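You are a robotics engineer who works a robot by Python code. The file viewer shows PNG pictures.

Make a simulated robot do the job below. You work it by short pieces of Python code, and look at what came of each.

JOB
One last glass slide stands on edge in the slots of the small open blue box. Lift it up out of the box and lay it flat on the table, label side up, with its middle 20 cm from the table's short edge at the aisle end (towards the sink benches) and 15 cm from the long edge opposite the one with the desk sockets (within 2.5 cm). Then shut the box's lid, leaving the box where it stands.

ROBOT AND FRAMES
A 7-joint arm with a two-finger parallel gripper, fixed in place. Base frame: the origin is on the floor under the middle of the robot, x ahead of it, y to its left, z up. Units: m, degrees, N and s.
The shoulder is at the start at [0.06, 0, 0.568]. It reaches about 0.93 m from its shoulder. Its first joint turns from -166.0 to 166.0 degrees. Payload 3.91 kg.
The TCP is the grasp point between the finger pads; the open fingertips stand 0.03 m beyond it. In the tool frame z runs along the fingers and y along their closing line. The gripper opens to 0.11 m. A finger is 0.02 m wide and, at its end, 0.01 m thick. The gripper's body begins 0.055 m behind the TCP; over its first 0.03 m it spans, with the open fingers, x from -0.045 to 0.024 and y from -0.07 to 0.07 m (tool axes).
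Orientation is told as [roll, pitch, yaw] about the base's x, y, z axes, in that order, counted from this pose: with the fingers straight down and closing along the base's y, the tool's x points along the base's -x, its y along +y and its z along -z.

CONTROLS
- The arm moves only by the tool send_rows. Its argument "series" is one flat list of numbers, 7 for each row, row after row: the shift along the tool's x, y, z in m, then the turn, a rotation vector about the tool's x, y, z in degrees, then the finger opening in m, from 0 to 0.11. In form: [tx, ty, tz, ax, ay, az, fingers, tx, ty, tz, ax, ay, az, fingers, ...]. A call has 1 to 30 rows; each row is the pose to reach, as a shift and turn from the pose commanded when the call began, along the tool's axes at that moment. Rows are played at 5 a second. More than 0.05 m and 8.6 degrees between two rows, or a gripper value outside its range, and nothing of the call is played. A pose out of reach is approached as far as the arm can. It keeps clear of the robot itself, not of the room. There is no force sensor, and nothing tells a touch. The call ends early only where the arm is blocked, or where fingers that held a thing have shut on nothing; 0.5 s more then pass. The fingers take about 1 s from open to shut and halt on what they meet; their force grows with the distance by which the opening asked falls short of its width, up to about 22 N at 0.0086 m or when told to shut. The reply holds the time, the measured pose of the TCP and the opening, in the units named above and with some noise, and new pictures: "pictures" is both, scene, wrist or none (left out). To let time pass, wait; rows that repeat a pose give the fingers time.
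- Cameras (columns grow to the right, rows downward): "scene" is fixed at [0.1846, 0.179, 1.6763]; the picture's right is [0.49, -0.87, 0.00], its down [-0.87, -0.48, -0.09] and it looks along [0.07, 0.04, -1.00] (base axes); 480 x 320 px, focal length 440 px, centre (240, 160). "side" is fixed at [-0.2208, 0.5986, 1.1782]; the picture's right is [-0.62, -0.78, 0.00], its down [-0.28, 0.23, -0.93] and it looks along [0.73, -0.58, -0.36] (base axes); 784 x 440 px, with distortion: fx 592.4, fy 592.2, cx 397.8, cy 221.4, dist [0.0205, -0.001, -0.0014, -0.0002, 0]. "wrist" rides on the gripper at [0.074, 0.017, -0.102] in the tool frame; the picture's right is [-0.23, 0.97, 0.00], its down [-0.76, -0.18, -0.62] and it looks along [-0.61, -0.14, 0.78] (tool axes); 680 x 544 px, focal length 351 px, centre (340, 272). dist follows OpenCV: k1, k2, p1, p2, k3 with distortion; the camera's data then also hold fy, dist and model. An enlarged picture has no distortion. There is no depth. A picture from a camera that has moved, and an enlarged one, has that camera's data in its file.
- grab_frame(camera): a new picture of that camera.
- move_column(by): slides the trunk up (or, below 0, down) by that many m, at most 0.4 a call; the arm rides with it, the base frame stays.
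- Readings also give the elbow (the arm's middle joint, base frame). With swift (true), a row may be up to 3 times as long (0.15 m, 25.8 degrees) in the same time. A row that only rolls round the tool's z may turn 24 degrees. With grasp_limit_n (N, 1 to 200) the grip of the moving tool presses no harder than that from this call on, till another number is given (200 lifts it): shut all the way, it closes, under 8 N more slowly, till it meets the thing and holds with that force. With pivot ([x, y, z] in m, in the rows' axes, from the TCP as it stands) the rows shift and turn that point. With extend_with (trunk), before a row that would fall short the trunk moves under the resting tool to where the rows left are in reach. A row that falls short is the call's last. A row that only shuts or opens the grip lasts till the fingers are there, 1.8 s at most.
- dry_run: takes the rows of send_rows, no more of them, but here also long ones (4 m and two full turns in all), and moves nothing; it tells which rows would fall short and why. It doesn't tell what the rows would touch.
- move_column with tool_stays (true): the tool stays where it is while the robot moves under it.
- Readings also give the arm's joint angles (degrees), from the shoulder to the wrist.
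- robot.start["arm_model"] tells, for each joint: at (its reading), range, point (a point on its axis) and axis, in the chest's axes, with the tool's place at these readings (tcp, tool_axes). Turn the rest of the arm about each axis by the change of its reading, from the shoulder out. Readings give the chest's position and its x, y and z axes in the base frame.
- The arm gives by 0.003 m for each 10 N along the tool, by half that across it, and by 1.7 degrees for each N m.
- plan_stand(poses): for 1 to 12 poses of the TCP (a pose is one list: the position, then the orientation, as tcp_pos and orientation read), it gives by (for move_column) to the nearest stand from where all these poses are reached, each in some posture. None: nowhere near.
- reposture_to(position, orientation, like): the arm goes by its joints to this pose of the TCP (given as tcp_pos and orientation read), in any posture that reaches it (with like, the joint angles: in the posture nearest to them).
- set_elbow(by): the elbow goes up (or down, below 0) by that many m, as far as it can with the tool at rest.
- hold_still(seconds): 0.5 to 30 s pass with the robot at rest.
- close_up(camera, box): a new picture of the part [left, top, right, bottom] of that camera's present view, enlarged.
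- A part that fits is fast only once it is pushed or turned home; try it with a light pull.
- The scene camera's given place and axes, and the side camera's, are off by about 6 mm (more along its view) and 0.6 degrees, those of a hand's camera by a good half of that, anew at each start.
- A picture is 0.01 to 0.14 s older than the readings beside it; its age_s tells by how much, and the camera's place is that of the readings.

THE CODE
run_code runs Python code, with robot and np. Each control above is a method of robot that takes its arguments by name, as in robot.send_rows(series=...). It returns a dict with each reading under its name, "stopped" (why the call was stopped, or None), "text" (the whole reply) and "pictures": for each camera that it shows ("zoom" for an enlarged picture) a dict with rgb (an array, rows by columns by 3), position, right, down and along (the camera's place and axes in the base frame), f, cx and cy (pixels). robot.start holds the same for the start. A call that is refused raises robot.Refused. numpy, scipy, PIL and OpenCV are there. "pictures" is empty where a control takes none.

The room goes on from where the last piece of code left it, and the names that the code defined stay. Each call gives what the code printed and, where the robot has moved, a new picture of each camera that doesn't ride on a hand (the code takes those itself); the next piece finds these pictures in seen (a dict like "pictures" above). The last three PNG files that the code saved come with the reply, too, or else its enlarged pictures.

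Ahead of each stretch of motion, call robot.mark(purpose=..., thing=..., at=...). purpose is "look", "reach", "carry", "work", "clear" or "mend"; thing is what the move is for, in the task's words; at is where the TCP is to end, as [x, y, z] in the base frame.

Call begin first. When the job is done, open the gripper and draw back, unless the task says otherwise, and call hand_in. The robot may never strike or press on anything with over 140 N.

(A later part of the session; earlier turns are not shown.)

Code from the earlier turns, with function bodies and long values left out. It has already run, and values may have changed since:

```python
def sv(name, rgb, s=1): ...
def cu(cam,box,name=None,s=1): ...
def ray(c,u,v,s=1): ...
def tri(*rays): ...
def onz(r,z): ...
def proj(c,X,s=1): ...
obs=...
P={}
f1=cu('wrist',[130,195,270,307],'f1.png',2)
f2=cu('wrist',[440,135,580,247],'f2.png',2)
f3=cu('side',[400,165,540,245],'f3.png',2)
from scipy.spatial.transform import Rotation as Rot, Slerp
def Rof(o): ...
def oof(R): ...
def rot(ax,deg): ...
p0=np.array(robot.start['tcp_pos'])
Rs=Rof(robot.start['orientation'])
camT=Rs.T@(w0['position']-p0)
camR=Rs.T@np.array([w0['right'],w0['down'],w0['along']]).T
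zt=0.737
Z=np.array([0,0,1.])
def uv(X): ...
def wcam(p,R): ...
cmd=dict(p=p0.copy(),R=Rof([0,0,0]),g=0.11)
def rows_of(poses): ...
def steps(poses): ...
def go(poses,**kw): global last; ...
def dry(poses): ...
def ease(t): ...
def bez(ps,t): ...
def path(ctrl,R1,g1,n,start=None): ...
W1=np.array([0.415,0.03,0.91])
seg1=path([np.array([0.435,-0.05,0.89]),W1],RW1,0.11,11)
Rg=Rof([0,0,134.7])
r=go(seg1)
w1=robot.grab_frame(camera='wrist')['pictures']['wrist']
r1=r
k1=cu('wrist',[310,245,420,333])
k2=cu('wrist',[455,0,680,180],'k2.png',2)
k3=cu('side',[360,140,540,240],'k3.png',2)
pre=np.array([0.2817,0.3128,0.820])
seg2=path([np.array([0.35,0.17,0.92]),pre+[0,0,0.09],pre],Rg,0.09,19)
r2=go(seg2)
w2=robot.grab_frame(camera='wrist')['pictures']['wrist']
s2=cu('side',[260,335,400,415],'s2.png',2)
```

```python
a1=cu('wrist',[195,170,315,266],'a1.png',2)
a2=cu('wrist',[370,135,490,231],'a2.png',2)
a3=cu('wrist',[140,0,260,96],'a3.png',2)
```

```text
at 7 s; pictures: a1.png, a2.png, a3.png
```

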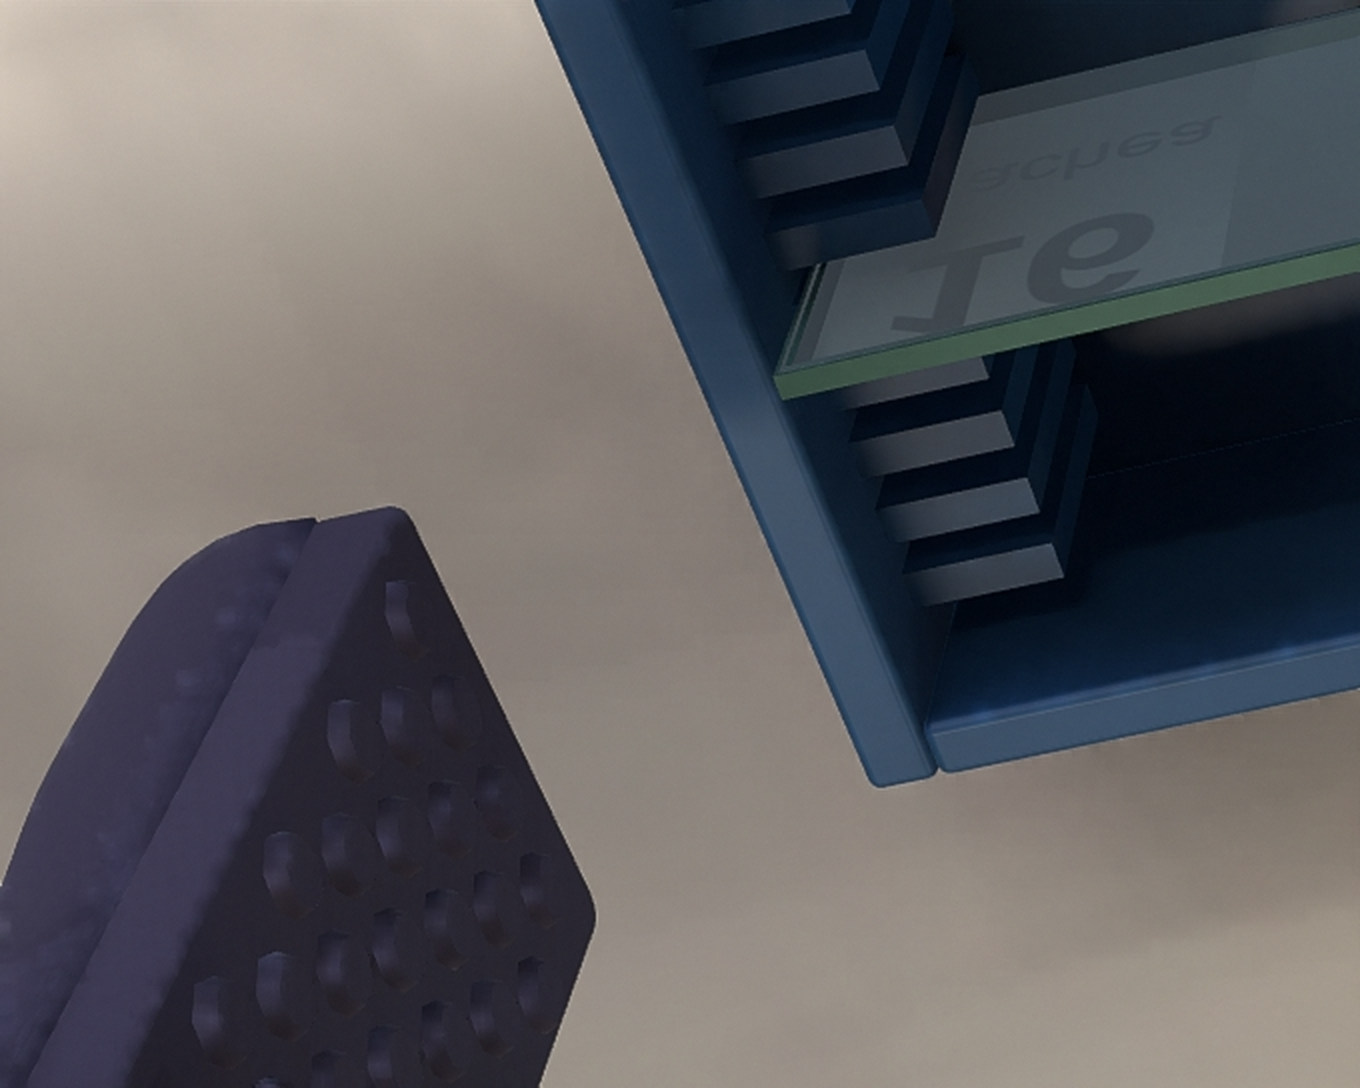

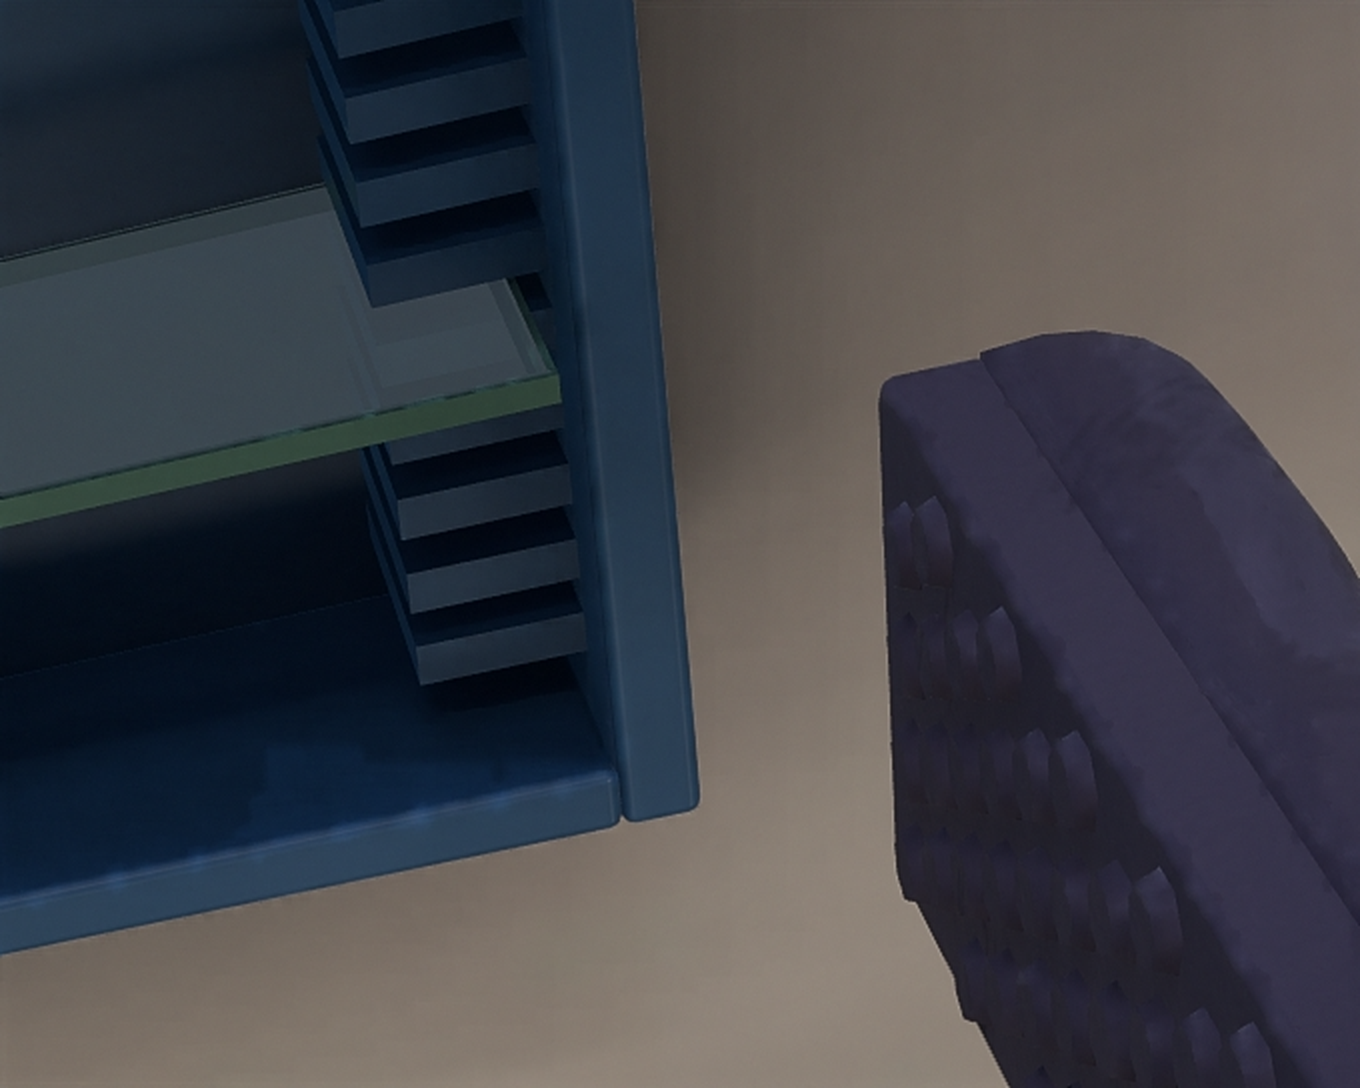

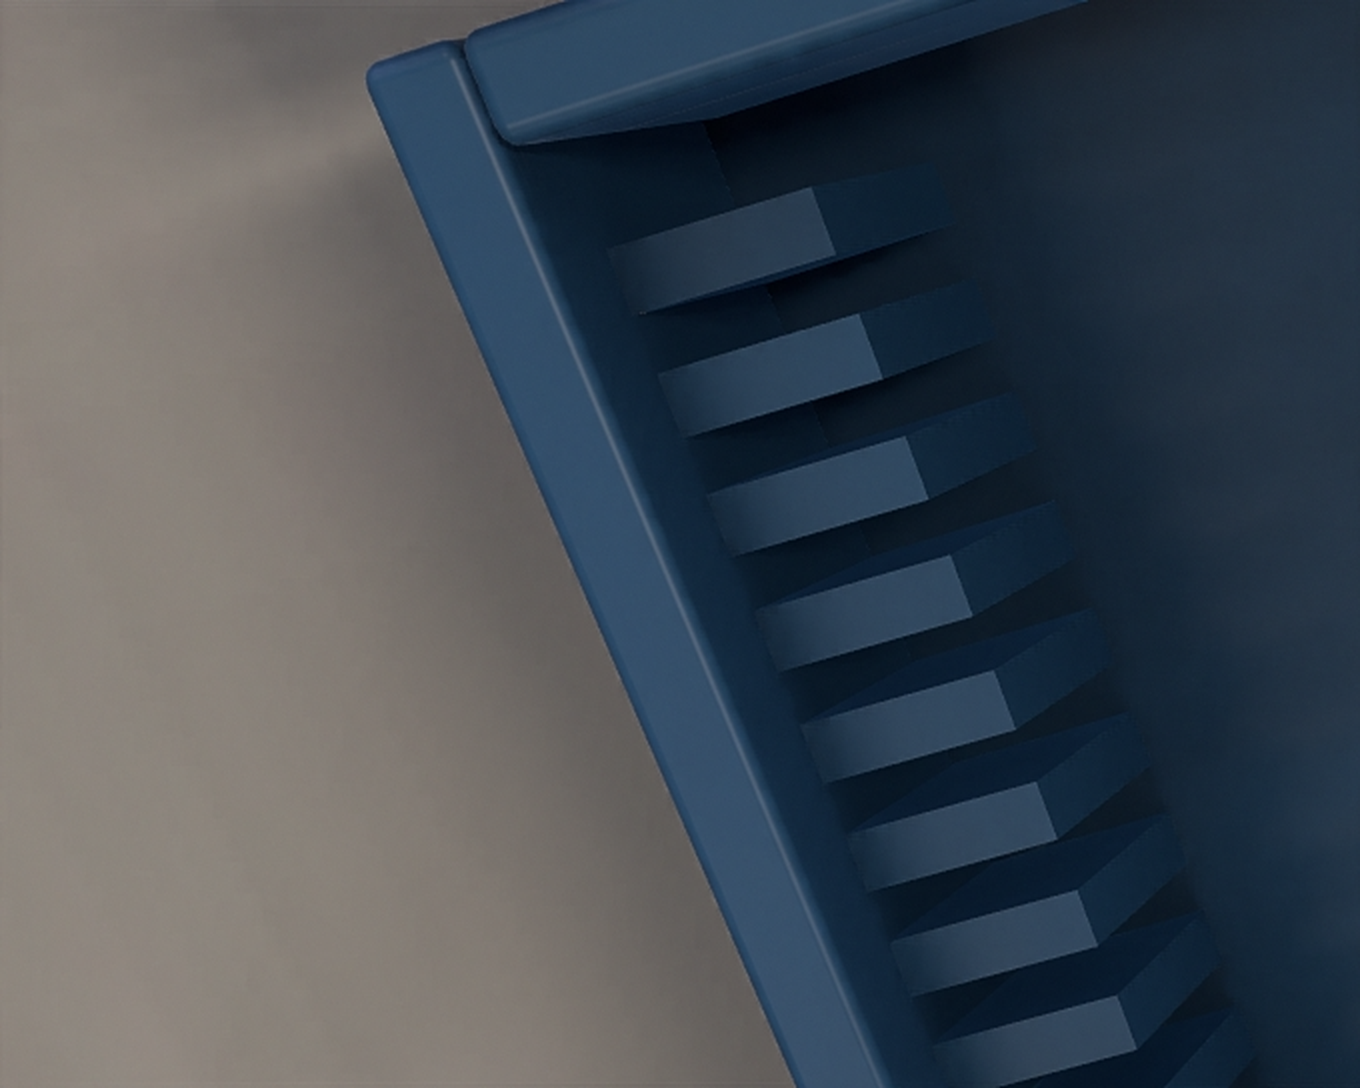

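```python
from scipy.optimize import least_squares
# poses of the hand as read
HP={0:(p0,Rs,0.11),1:(np.array(r1['tcp_pos']),Rof(r1['orientation']),0.11),2:(np.array(r2['tcp_pos']),Rof(r2['orientation']),0.09)}
OB=[]  # (camera kind, hand pose id, picture, u, v, scale, point name)
for k,(a,b) in obs.items():
    OB.append(('scene',None,*a,k)); OB.append(('side',None,*b,k))
OB+=[('wrist',2,a1,873,788,2,'FL'),('wrist',2,a1,778,389,2,'sL'),('wrist',2,a2,700,808,2,'FR'),('wrist',2,a2,559.5,388,2,'sR'),('wrist',2,a3,362,66,2,'BL'),
('wrist',2,a1,405,503,2,(2,1,-1)),('wrist',2,a1,598,912,2,(2,-1,-1)),('wrist',2,a2,879,381,2,(2,1,1)),('wrist',2,a2,896,866,2,(2,-1,1)),
('side',None,s2,184,297,2,(2,-1,-1)),('side',None,s2,240,190,2,(2,1,-1)),('side',None,s2,1070,360,2,(2,-1,1)),
('wrist',0,f1,768,233,2,(0,1,-1)),('wrist',0,f1,949,577,2,(0,-1,-1)),('wrist',0,f2,327,273,2,(0,1,1)),('wrist',0,f2,323,690,2,(0,-1,1)),
('side',None,f3,555,811,2,(0,1,1)),('side',None,f3,1070,641,2,(0,1,-1)),('side',None,f3,980,605,2,(0,-1,-1)),('side',None,k3,503,408,2,(1,-1,-1)),
('wrist',1,k2,560,543,2,'lidTR'),('wrist',1,k2,946,535,2,'lidBL'),('wrist',1,k2,970,527,2,'BL')]
def prior():
    pr=dict(box=([0.265,0.329,0.762,np.radians(44.7)],[1,1,1,1]),dim=([0.086,0.104,0.0235],[.01]*3),sl=([0,0.023,0.004,0.076,0],[.01,.01,.01,0.001,0.001]),
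      lid=([0.003,0,np.radians(29.5)],[.01,.01,1]),fin=([0.01,0.03,0],[0.001,0.001,0.0005]),
      scene=([0]*6,[.006]*3+[.01]*3),side=([0]*6,[.006]*3+[.01]*3),wrist=([0]*6,[.003]*3+[.006]*3))
    for h in HP: pr['h%d'%h]=([0]*6,[.0003]*3+[.001]*3)
    return pr
def unpack(x,pr):
    o={};i=0
    for k,(m,s) in pr.items(): o[k]=x[i:i+len(m)]; i+=len(m)
    return o
def hand(q,h):
    p,R,g=HP[h]; d=q['h%d'%h]; return p+d[:3],Rot.from_rotvec(d[3:]).as_matrix()@R,g
def point(q,n):
    if isinstance(n,tuple):
        p,R,g=hand(q,n[0]); return p+R@np.array([n[1]*q['fin'][0],n[2]*(g/2+q['fin'][2]),q['fin'][1]])
    w,l,h=q['dim']; s=q['sl']; li=q['lid']
    sg=-1 if 'R' in n else 1
    if n[0]=='s': loc=[s[0]+sg*s[3]/2,s[1]+sg*s[4],s[2]]
    elif n.startswith('lid'):
        t=l if n[3]=='T' else 0; loc=[sg*w/2,l+li[0]+t*np.cos(li[2]),li[1]+t*np.sin(li[2])]
    else: loc=[sg*w/2,0 if n[0]=='F' else l,-h if n.endswith('b') else 0]
    a=q['box'][3]; A=np.array([np.cos(a),np.sin(a),0]);B=np.array([np.sin(a),-np.cos(a),0])
    return q['box'][:3]+A*loc[0]+B*loc[1]+Z*loc[2]
def cam(q,kind,h,c):
    d=q[kind]; dR=Rot.from_rotvec(d[3:]).as_matrix()
    if kind=='wrist':
        p,R,g=hand(q,h) if isinstance(h,int) else (np.array(h['tcp_pos']),Rof(h['orientation']),0)
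        pos=p+R@(camT+d[:3]); M=R@dR@camR
    else: pos=c['position']+d[:3]; M=dR@np.array([c['right'],c['down'],c['along']]).T
    o=dict(c); o.update(position=pos,right=M[:,0],down=M[:,1],along=M[:,2]); return o
def BA(show=True):
    pr=prior(); x0=np.concatenate([m for m,s in pr.values()]).astype(float); sd=np.concatenate([s for m,s in pr.values()])
    def res(x):
        q=unpack(x,pr); return np.concatenate([(proj(cam(q,k,h,c),point(q,n),s)-[u,v])/2.5 for k,h,c,u,v,s,n in OB]+[(x-x0)/sd])
    o=least_squares(res,x0,x_scale=1e-3); q=unpack(o.x,pr); e=unpack(np.sqrt(np.diag(np.linalg.inv(o.jac.T@o.jac))),pr)
    if show:
        for k in q: print(k,q[k],'+-',e[k])
        print((o.fun[:2*len(OB)]*2.5).round(1))
    return q
Q=BA()
print(point(Q,'sL'),point(Q,'sR'),np.degrees(Q['box'][3]))
p,R,g=hand(Q,2)
for n in ('sL','sR','FL','FR'): print(n,R.T@(point(Q,n)-p))
```

```text
box [0.2651 0.3296 0.7635 0.7881] +- [0.0003 0.0003 0.0008 0.0012]
dim [0.086  0.1038 0.0235] +- [0.0002 0.0002 0.0003]
sl [ 0.0001  0.023   0.0042  0.0762 -0.0001] +- [0.0001 0.0001 0.0002 0.0002 0.0001]
lid [0.0029 0.0002 0.5246] +- [0.0002 0.0003 0.0035]
fin [0.0097 0.0295 0.0008] +- [0.     0.0007 0.0001]
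scene [-0.002   0.001   0.0002 -0.0003 -0.0042  0.0093] +- [0.0038 0.0037 0.0019 0.004  0.0041 0.0018]
side [-0.003   0.0016  0.0009 -0.0022 -0.0021 -0.0002] +- [0.0016 0.001  0.0018 0.0014 0.0019 0.0013]
wrist [-0.0021 -0.001  -0.0012  0.0004  0.     -0.0025] +- [0.0004 0.0003 0.0007 0.0018 0.0027 0.0011]
h0 [ 0.0002  0.0002  0.     -0.0001 -0.0001 -0.    ] +- [0.0003 0.0003 0.0003 0.001  0.001  0.001 ]
h1 [ 0.0001 -0.0001 -0.0003 -0.001  -0.0001  0.0006] +- [0.0003 0.0003 0.0003 0.0009 0.001  0.0009]
h2 [-0.0002 -0.0001  0.0002  0.0001  0.0006 -0.0018] +- [0.0003 0.0003 0.0003 0.001  0.001  0.0009]
[-0.2 -1.7  0.8  0.5  2.1  1.6  0.3  0.2  0.2 -0.8 -0.7 -0.7  1.4  1.7 -0.5 -0.9 -1.9  0.5  0.2 -0.4  0.4 -0.1  0.2 -0.1 -1.  -1.1  0.5 -0.3 -0.1 -1.4 -1.8
  0.7 -0.  -0.1 -1.8 -0.8 -2.3 -1.  -2.4 -2.6  1.3 -0.4 -0.6  0.6  0.1  2.8 -2.6 -0.9 -2.3 -1.1 -0.2 -0.6  1.4  2.1 -0.1  0.2  2.3 -0.7 -2.   1.9  0.7  0.
 -1.2 -1.   1.  -2.9  1.1  2.2  1.7  2.7  0.7 -2.1  0.4  1.1  0.6 -0.1 -0.5 -1.2 -0.1  4.1  2.  -1.8 -0.1 -0.1  0.7  2.2  3.   2.  -1.7 -2.1  0.3 -0.6  0.1
 -0.4]
[0.3083 0.3405 0.7677] [0.2547 0.2863 0.7677] 45.152826681009564
sL [ 0.0009 -0.0381  0.0518]
sR [0.0016 0.0381 0.0521]
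FL [-0.022  -0.0428  0.056 ]
FR [-0.0215  0.0432  0.0564]
at 7 s; pictures: none, as the robot has not moved
```

```python
Rn=cmd['R']@Rot.from_rotvec([0.2,0,-0.35],degrees=True).as_matrix()
pg=cmd['p']+cmd['R']@np.array([0.001,0,0.0258])
robot.mark(purpose='reach',thing='the glass slide',at=pg.tolist())
r3=go(path([pg],Rn,0.09,5))
b1=cu('wrist',[205,175,325,271],'b1.png',2)
b2=cu('wrist',[385,140,505,236],'b2.png',2)
s3=cu('side',[260,335,400,415],'s3.png',2)
```

```text
clock: 8.6
tcp_pos: [0.2827, 0.3121, 0.7948]
orientation: [0.2, 0.0, 134.8]
finger_gap: 0.0899
joint angles: [-25.1, 0.0, 29.2, 86.5, 0.2, 93.4, -80.4]
elbow: [0.0807, 0.0305, 0.9371]
joints allow a turn about the tool's z of: [250.0, -90.0]
trunk travel left (down, up): [-0.123, 0.067]
chest position: [0.0006, 0.0009, 0.5664]
chest axes: [[1.0, 0.0, -0.0006], [0.0, 1.0, -0.0024], [0.0006, 0.0024, 1.0]]
cmd [0.2824 0.3121 0.7942] [ -0.2      0.0006 135.05  ] err [0.0003 0.     0.0006]
at 9 s; pictures: scene, side, b1.png, b2.png, s3.png
```

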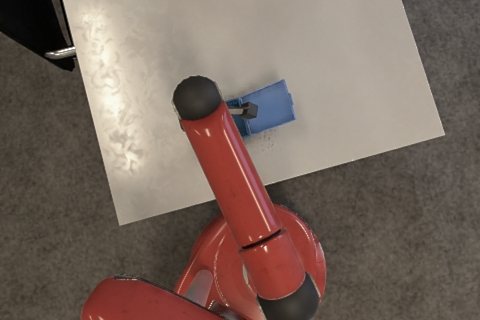

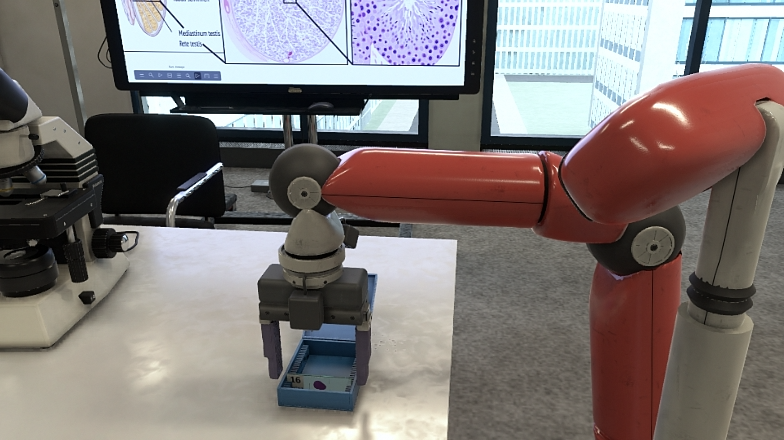

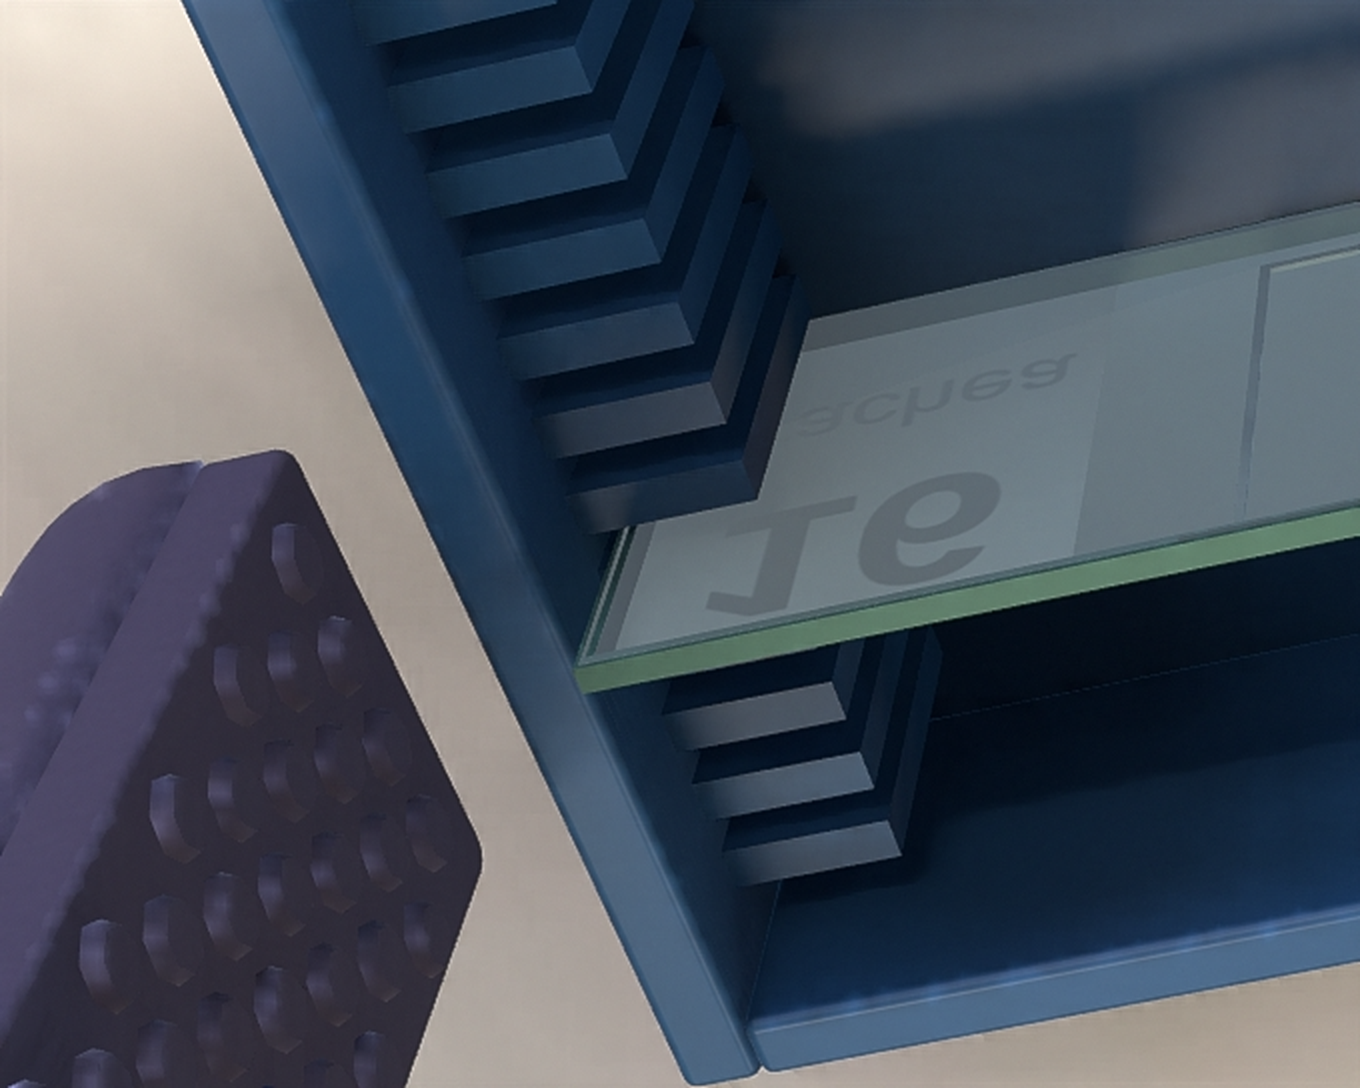

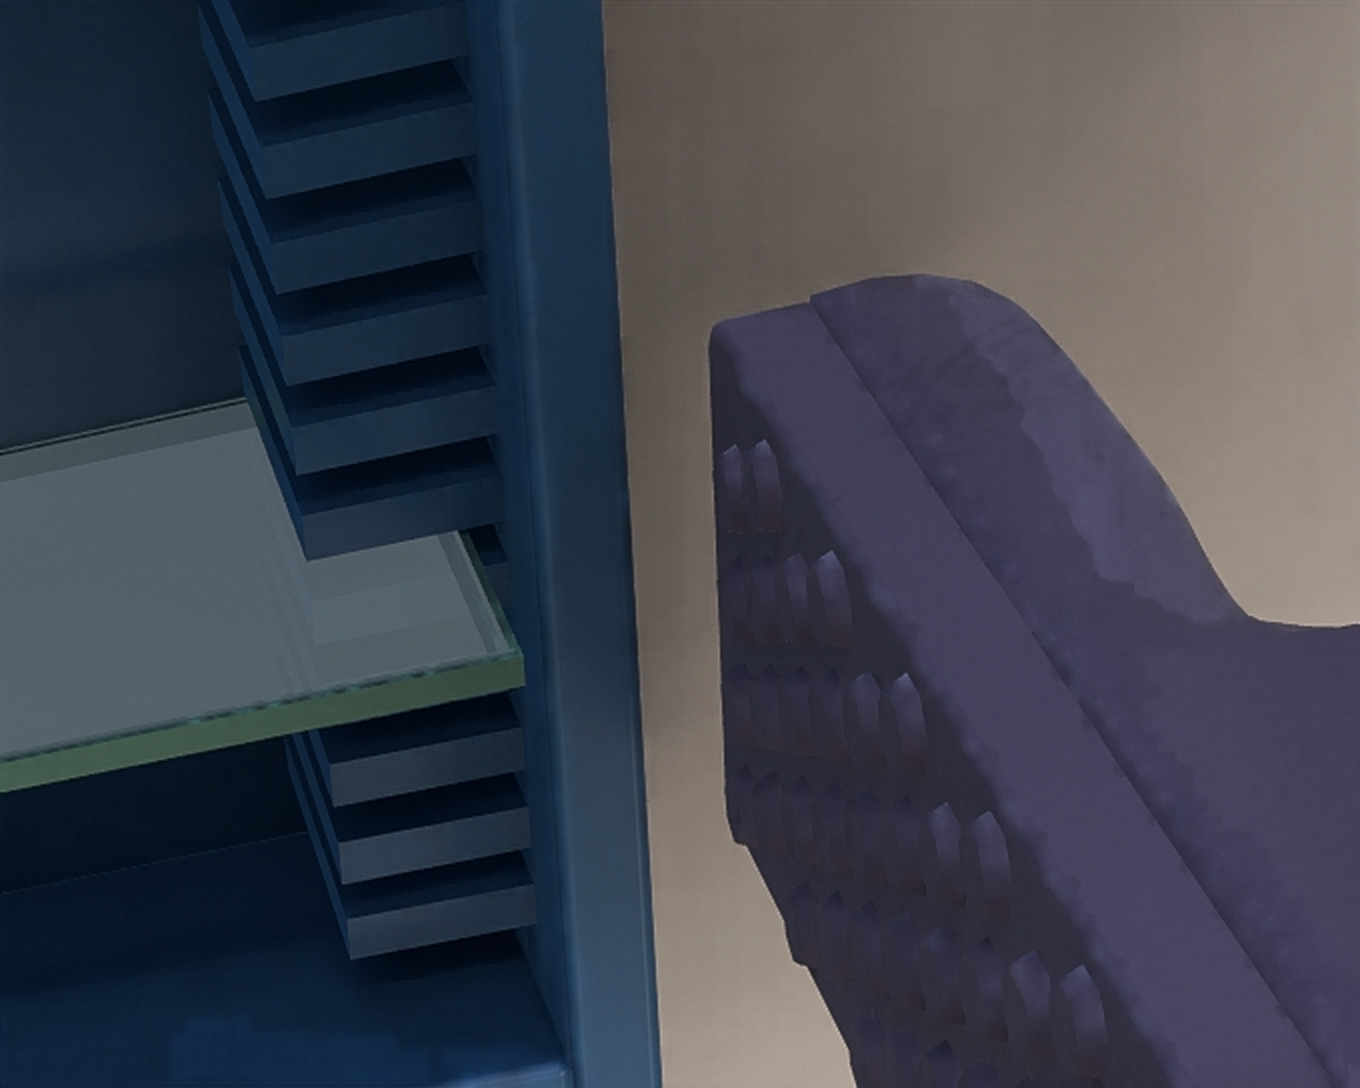

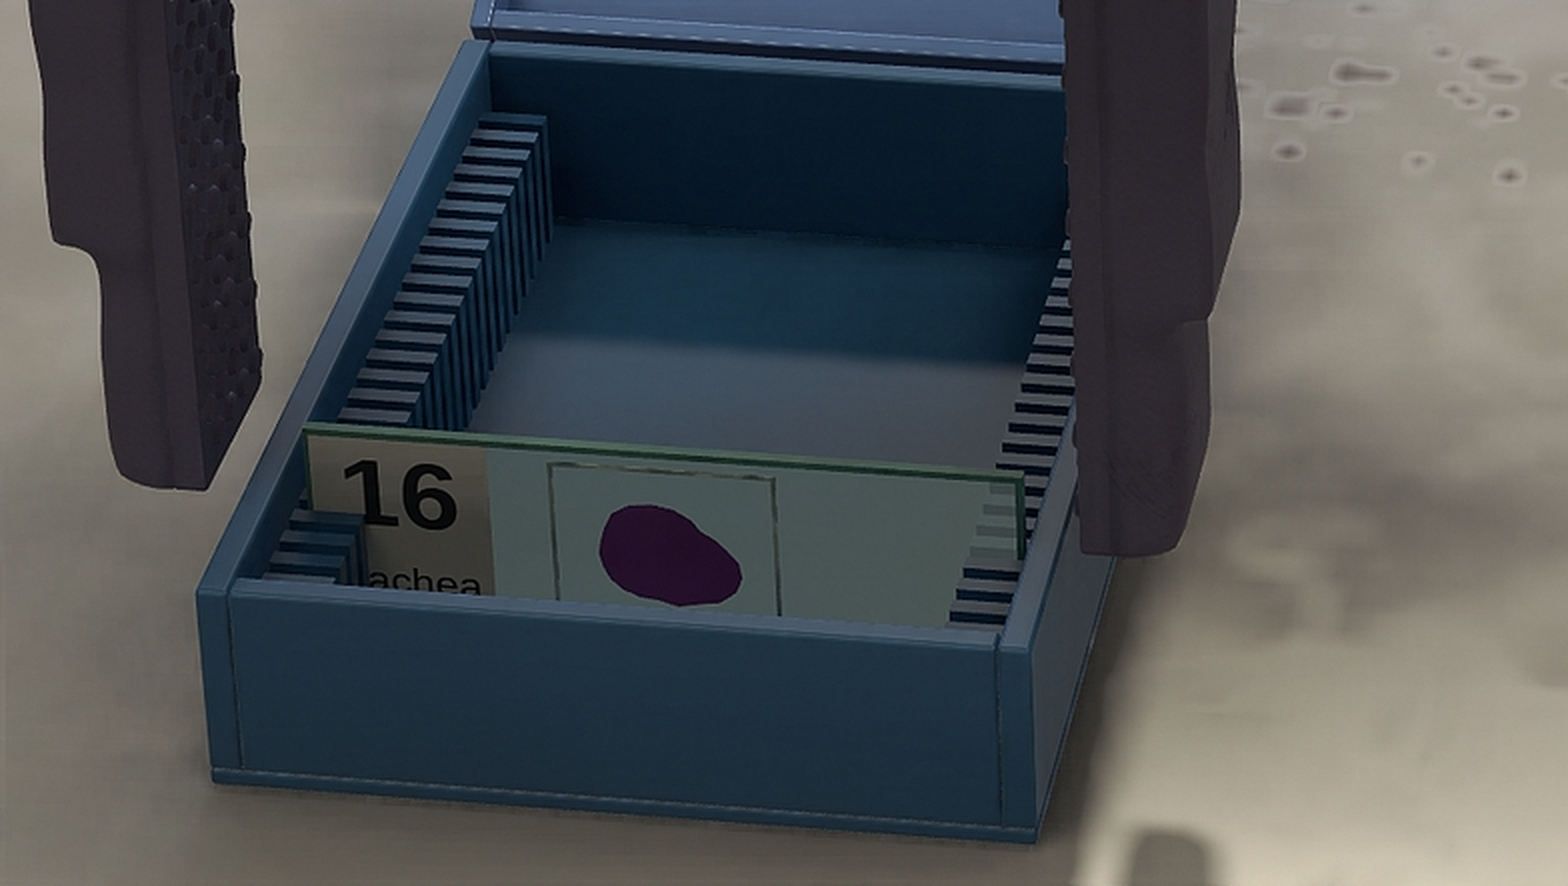

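```python
HP[3]=(np.array(r3['tcp_pos']),Rof(r3['orientation']),0.09)
OB+=[('wrist',3,b1,688,1087,2,'FL'),('wrist',3,b1,578.5,682,2,'sL'),('wrist',3,b2,524.5,669,2,'sR'),
('side',None,s3,207,491,2,(3,-1,-1)),('side',None,s3,261,381,2,(3,1,-1)),('side',None,s3,1081,553,2,(3,-1,1))]
Q=BA()
p,R,g=hand(Q,3)
for n in ('sL','sR','FL','FR','BL'): print(n,R.T@(point(Q,n)-p))
```

```text
box [0.2654 0.3292 0.7637 0.7874] +- [0.0002 0.0002 0.0007 0.001 ]
dim [0.0859 0.1037 0.0234] +- [0.0002 0.0002 0.0003]
sl [ 0.      0.0229  0.0043  0.0761 -0.0001] +- [0.0001 0.0001 0.0002 0.0002 0.0001]
lid [0.0029 0.0002 0.525 ] +- [0.0002 0.0003 0.0034]
fin [0.0097 0.0294 0.0008] +- [0.     0.0007 0.0001]
scene [-0.0022  0.0012 -0.0005 -0.0008 -0.0046  0.0085] +- [0.0038 0.0037 0.0019 0.004  0.0041 0.0017]
side [-0.0018  0.001   0.0003 -0.0025 -0.0022 -0.0006] +- [0.0014 0.0008 0.0017 0.0013 0.0018 0.0011]
wrist [-0.0022 -0.0009 -0.0012  0.0011  0.0004 -0.0022] +- [0.0004 0.0003 0.0006 0.0016 0.0025 0.0011]
h0 [ 0.0002  0.0001  0.     -0.0002 -0.0001 -0.    ] +- [0.0003 0.0003 0.0003 0.001  0.001  0.001 ]
h1 [ 0.     -0.0001 -0.0003 -0.0008 -0.0001  0.0006] +- [0.0003 0.0003 0.0003 0.0009 0.001  0.0009]
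h2 [-0.0001 -0.0004  0.0003 -0.0002  0.0006 -0.0024] +- [0.0002 0.0002 0.0002 0.0009 0.0009 0.0008]
h3 [-0.0001  0.0004 -0.0001  0.0005 -0.0003  0.0008] +- [0.0002 0.0002 0.0002 0.001  0.001  0.0009]
[-0.1 -1.8  0.1  0.3  2.3  1.5  0.1  0.3  0.1 -0.9 -0.9 -0.8  1.4  1.7 -0.3 -0.7 -1.4  0.5  0.1 -1.1 -0.1  0.4  0.5  0.2 -1.  -1.1  0.4 -0.3 -0.2 -1.5 -1.6
  0.8 -0.1 -0.1 -1.7 -1.  -2.4 -1.1 -1.9 -2.7  1.3 -0.4 -0.8  0.5  0.2  2.7 -2.4 -0.7 -3.  -1.8 -0.5 -2.   1.   1.6  1.1  1.9  2.2 -0.7 -2.1  1.8  0.6 -0.2
 -1.3 -0.8  1.1 -2.6  0.4  2.5  1.   3.   0.9 -1.7  0.3  1.   0.5 -0.3 -0.3 -1.1  0.3  4.3  1.8 -1.7 -0.1 -0.   0.6  2.3  2.8  1.8 -1.6 -2.4  0.3 -0.3  0.2
 -0.1  1.4  1.   0.4  1.6 -1.3 -1.9  0.7  0.2  1.6  0.5 -0.6 -1. ]
sL [-0.0012 -0.0379  0.0267]
sR [-0.0007  0.0383  0.0269]
FL [-0.0241 -0.0426  0.0309]
FR [-0.0237  0.0433  0.0312]
BL [ 0.0796 -0.0431  0.0309]
at 9 s; pictures: none, as the robot has not moved
```

```python
pg=cmd['p']-Z*0.0009
robot.mark(purpose='reach',thing='the glass slide',at=pg.tolist())
r4=go([(pg,cmd['R'],0.09),(pg,cmd['R'],0.0)],grasp_limit_n=4)
c1=cu('wrist',[205,175,325,271],'c1.png',2)
c2=cu('wrist',[385,140,505,236],'c2.png',2)
s4=cu('side',[260,335,400,415],'s4.png',2)
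```

```text
clock: 9.3
tcp_pos: [0.2812, 0.3121, 0.7938]
orientation: [-0.1, 0.0, 134.8]
finger_gap: 0.0859
joint angles: [-25.1, -0.2, 29.2, 86.9, 0.1, 93.0, -80.4]
elbow: [0.082, 0.0297, 0.9415]
joints allow a turn about the tool's z of: [250.0, -90.0]
trunk travel left (down, up): [-0.123, 0.067]
chest position: [0.0006, 0.0009, 0.5664]
chest axes: [[1.0, 0.0, -0.0006], [0.0, 1.0, -0.0024], [0.0006, 0.0024, 1.0]]
cmd [0.2824 0.3121 0.7933] [ -0.2      0.0006 135.05  ] err [-0.0012  0.      0.0005]
at 9 s; pictures: scene, side, c1.png, c2.png, s4.png
```

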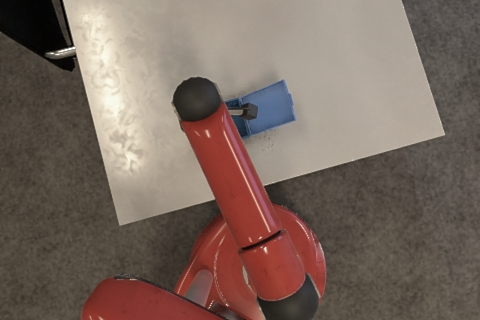

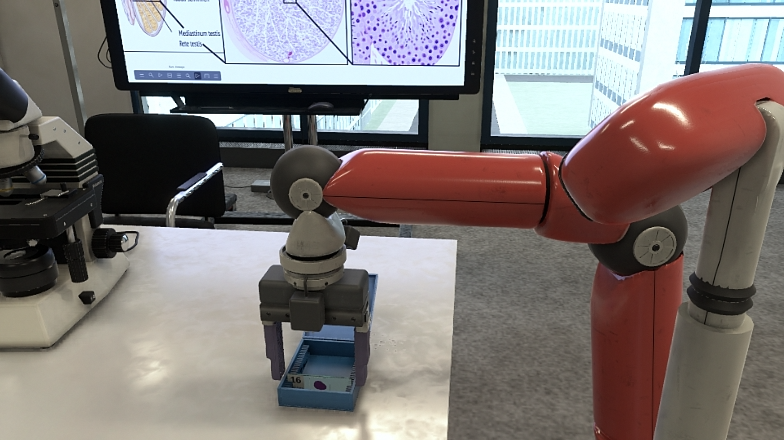

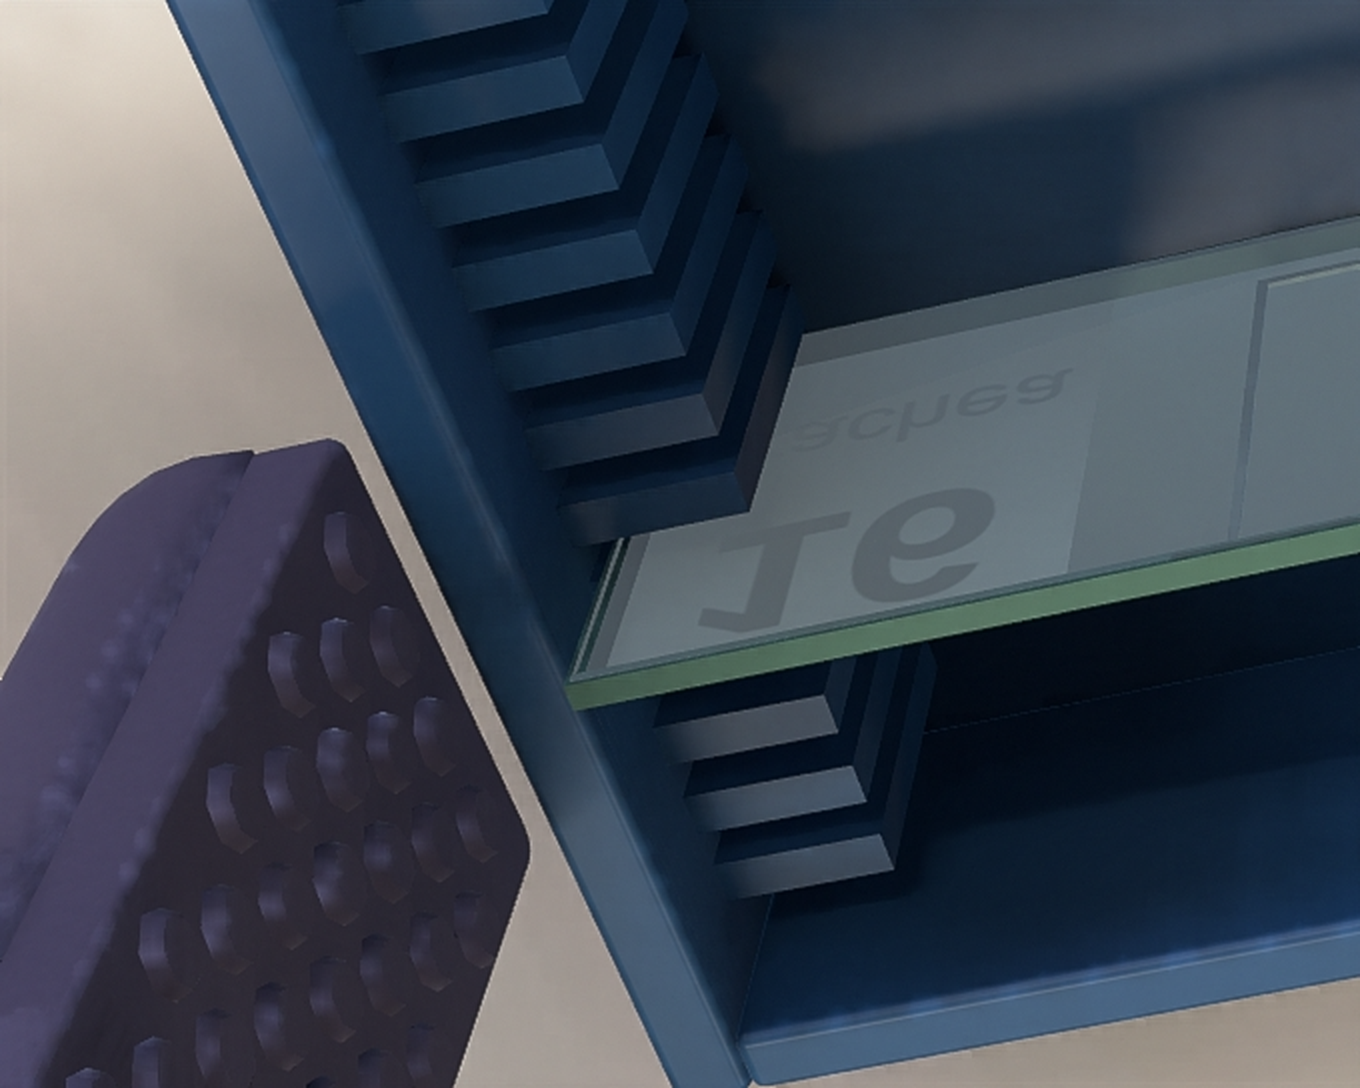

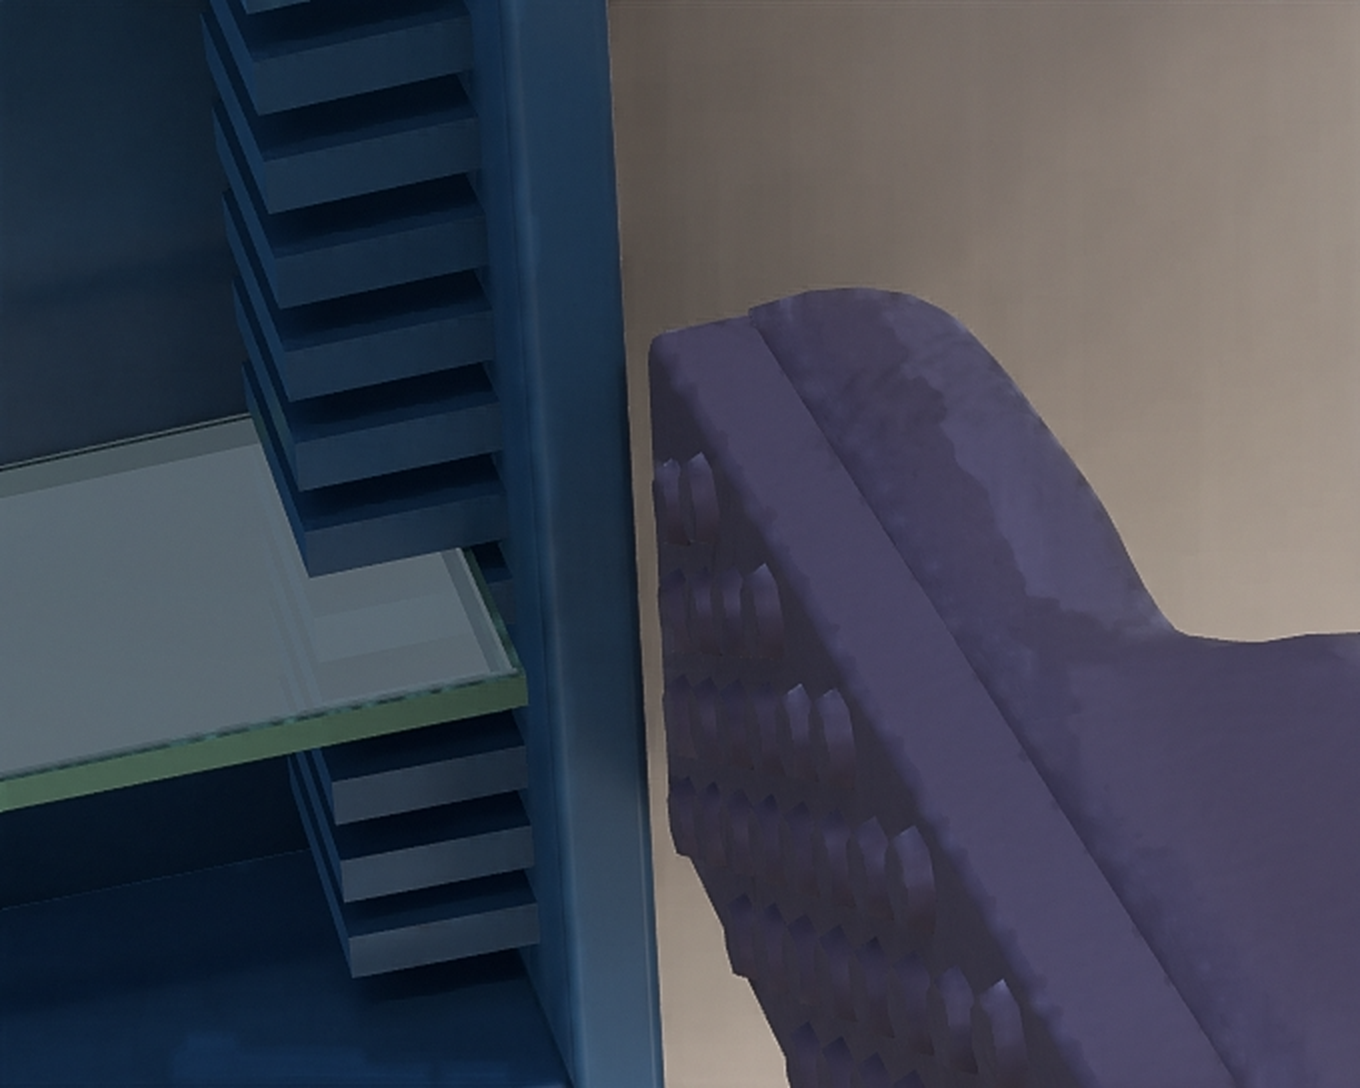

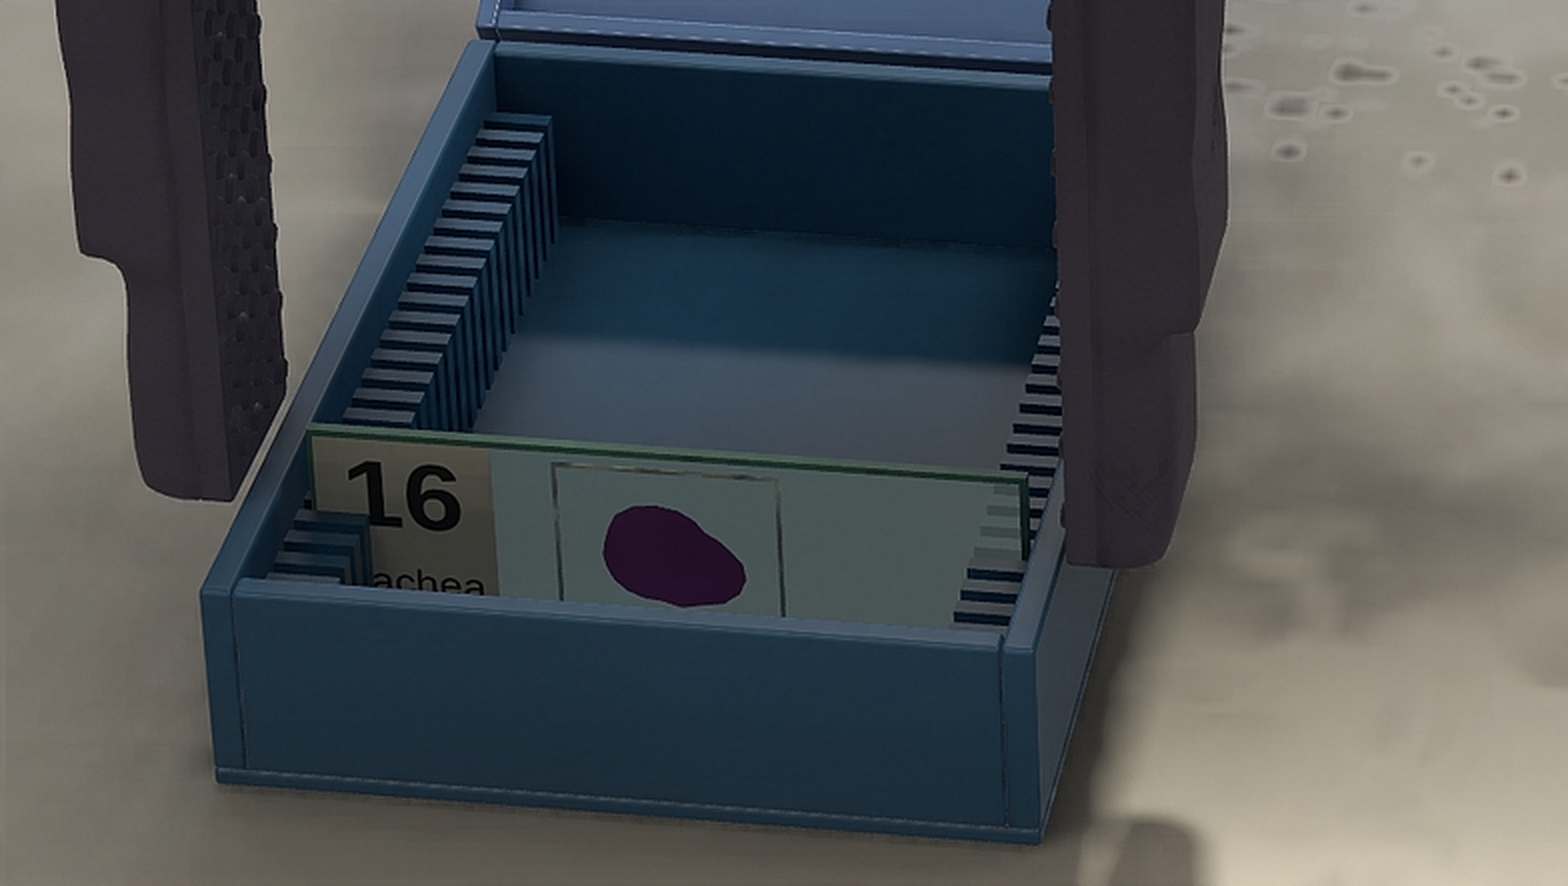

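```python
def tool_pt(q,wpic,wpx,spic,spx,fingers,g,r):
    # hand pose from the fingertips in the side view, then the point from both views
    p=np.array(r['tcp_pos']);R=Rof(r['orientation']);cs=cam(q,'side',None,spic)
    def f(d): return np.concatenate([(proj(cs,p+d+R@np.array([a*q['fin'][0],b*(g/2+q['fin'][2]),q['fin'][1]]),2)-px)/2 for (a,b),px in fingers]+[d/0.0005])
    d=least_squares(f,np.zeros(3),x_scale=1e-3).x
    h=dict(tcp_pos=p+d,orientation=r['orientation'])
    X,e=tri(ray(cam(q,'wrist',h,wpic),*wpx,2),ray(cs,*spx,2))
    return R.T@(X-p-d),X,e,p+d
F4=[((-1,-1),(233,501)),((1,-1),(287,391)),((-1,1),(1066,564))]
F3=[((-1,-1),(207,491)),((1,-1),(261,381)),((-1,1),(1081,553))]
print(tool_pt(Q,b1,(578.5,682),s3,(304,427),F3,0.0899,r3)); print(tool_pt(Q,b2,(524.5,669),s3,(1023,474),F3,0.0899,r3))
print(tool_pt(Q,c1,(570.5,699),s4,(308,428),F4,0.0859,r4)); print(tool_pt(Q,c2,(527,689),s4,(1027,475),F4,0.0859,r4))
```

```text
(array([-0.0012, -0.0379,  0.0268]), array([0.3086, 0.34  , 0.7678]), [0.0, 0.0], array([0.2826, 0.3125, 0.7947]))
(array([-0.0008,  0.0383,  0.0268]), array([0.2548, 0.2861, 0.768 ]), [0.0, 0.0], array([0.2826, 0.3125, 0.7947]))
(array([-0.0013, -0.038 ,  0.0258]), array([0.3076, 0.3401, 0.7682]), [0.0, 0.0], array([0.2815, 0.3123, 0.7939]))
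(array([-0.0008,  0.0381,  0.0254]), array([0.2539, 0.2861, 0.7684]), [0.0, 0.0], array([0.2815, 0.3123, 0.7939]))
at 9 s; pictures: none, as the robot has not moved
```

```python
pa=cmd['p'].copy(); pg=pa+Z*0.0008
robot.mark(purpose='mend',thing='the glass slide',at=pg.tolist())
r5=go([(pa,cmd['R'],0.09),(pg,cmd['R'],0.09),(pg,cmd['R'],0.09),(pg,cmd['R'],0.0)],grasp_limit_n=4)
c1=cu('wrist',[205,175,325,271],'c1.png',2)
c2=cu('wrist',[385,140,505,236],'c2.png',2)
s5=cu('side',[260,335,400,415],'s5.png',2)
```

```text
clock: 11.5
tcp_pos: [0.2807, 0.3122, 0.7948]
orientation: [0.1, 0.0, 135.1]
finger_gap: 0.0758
joint angles: [-25.2, -0.1, 29.3, 86.7, 0.0, 93.4, -80.7]
elbow: [0.0836, 0.0305, 0.9446]
joints allow a turn about the tool's z of: [250.0, -90.0]
trunk travel left (down, up): [-0.123, 0.067]
chest position: [0.0006, 0.0008, 0.5665]
chest axes: [[1.0, 0.0, -0.0005], [0.0, 1.0, -0.0022], [0.0005, 0.0022, 1.0]]
cmd [0.2824 0.3121 0.7941] [ -0.2      0.0006 135.05  ] err [-0.0017  0.0001  0.0007]
at 12 s; pictures: scene, side, c1.png, c2.png, s5.png
```

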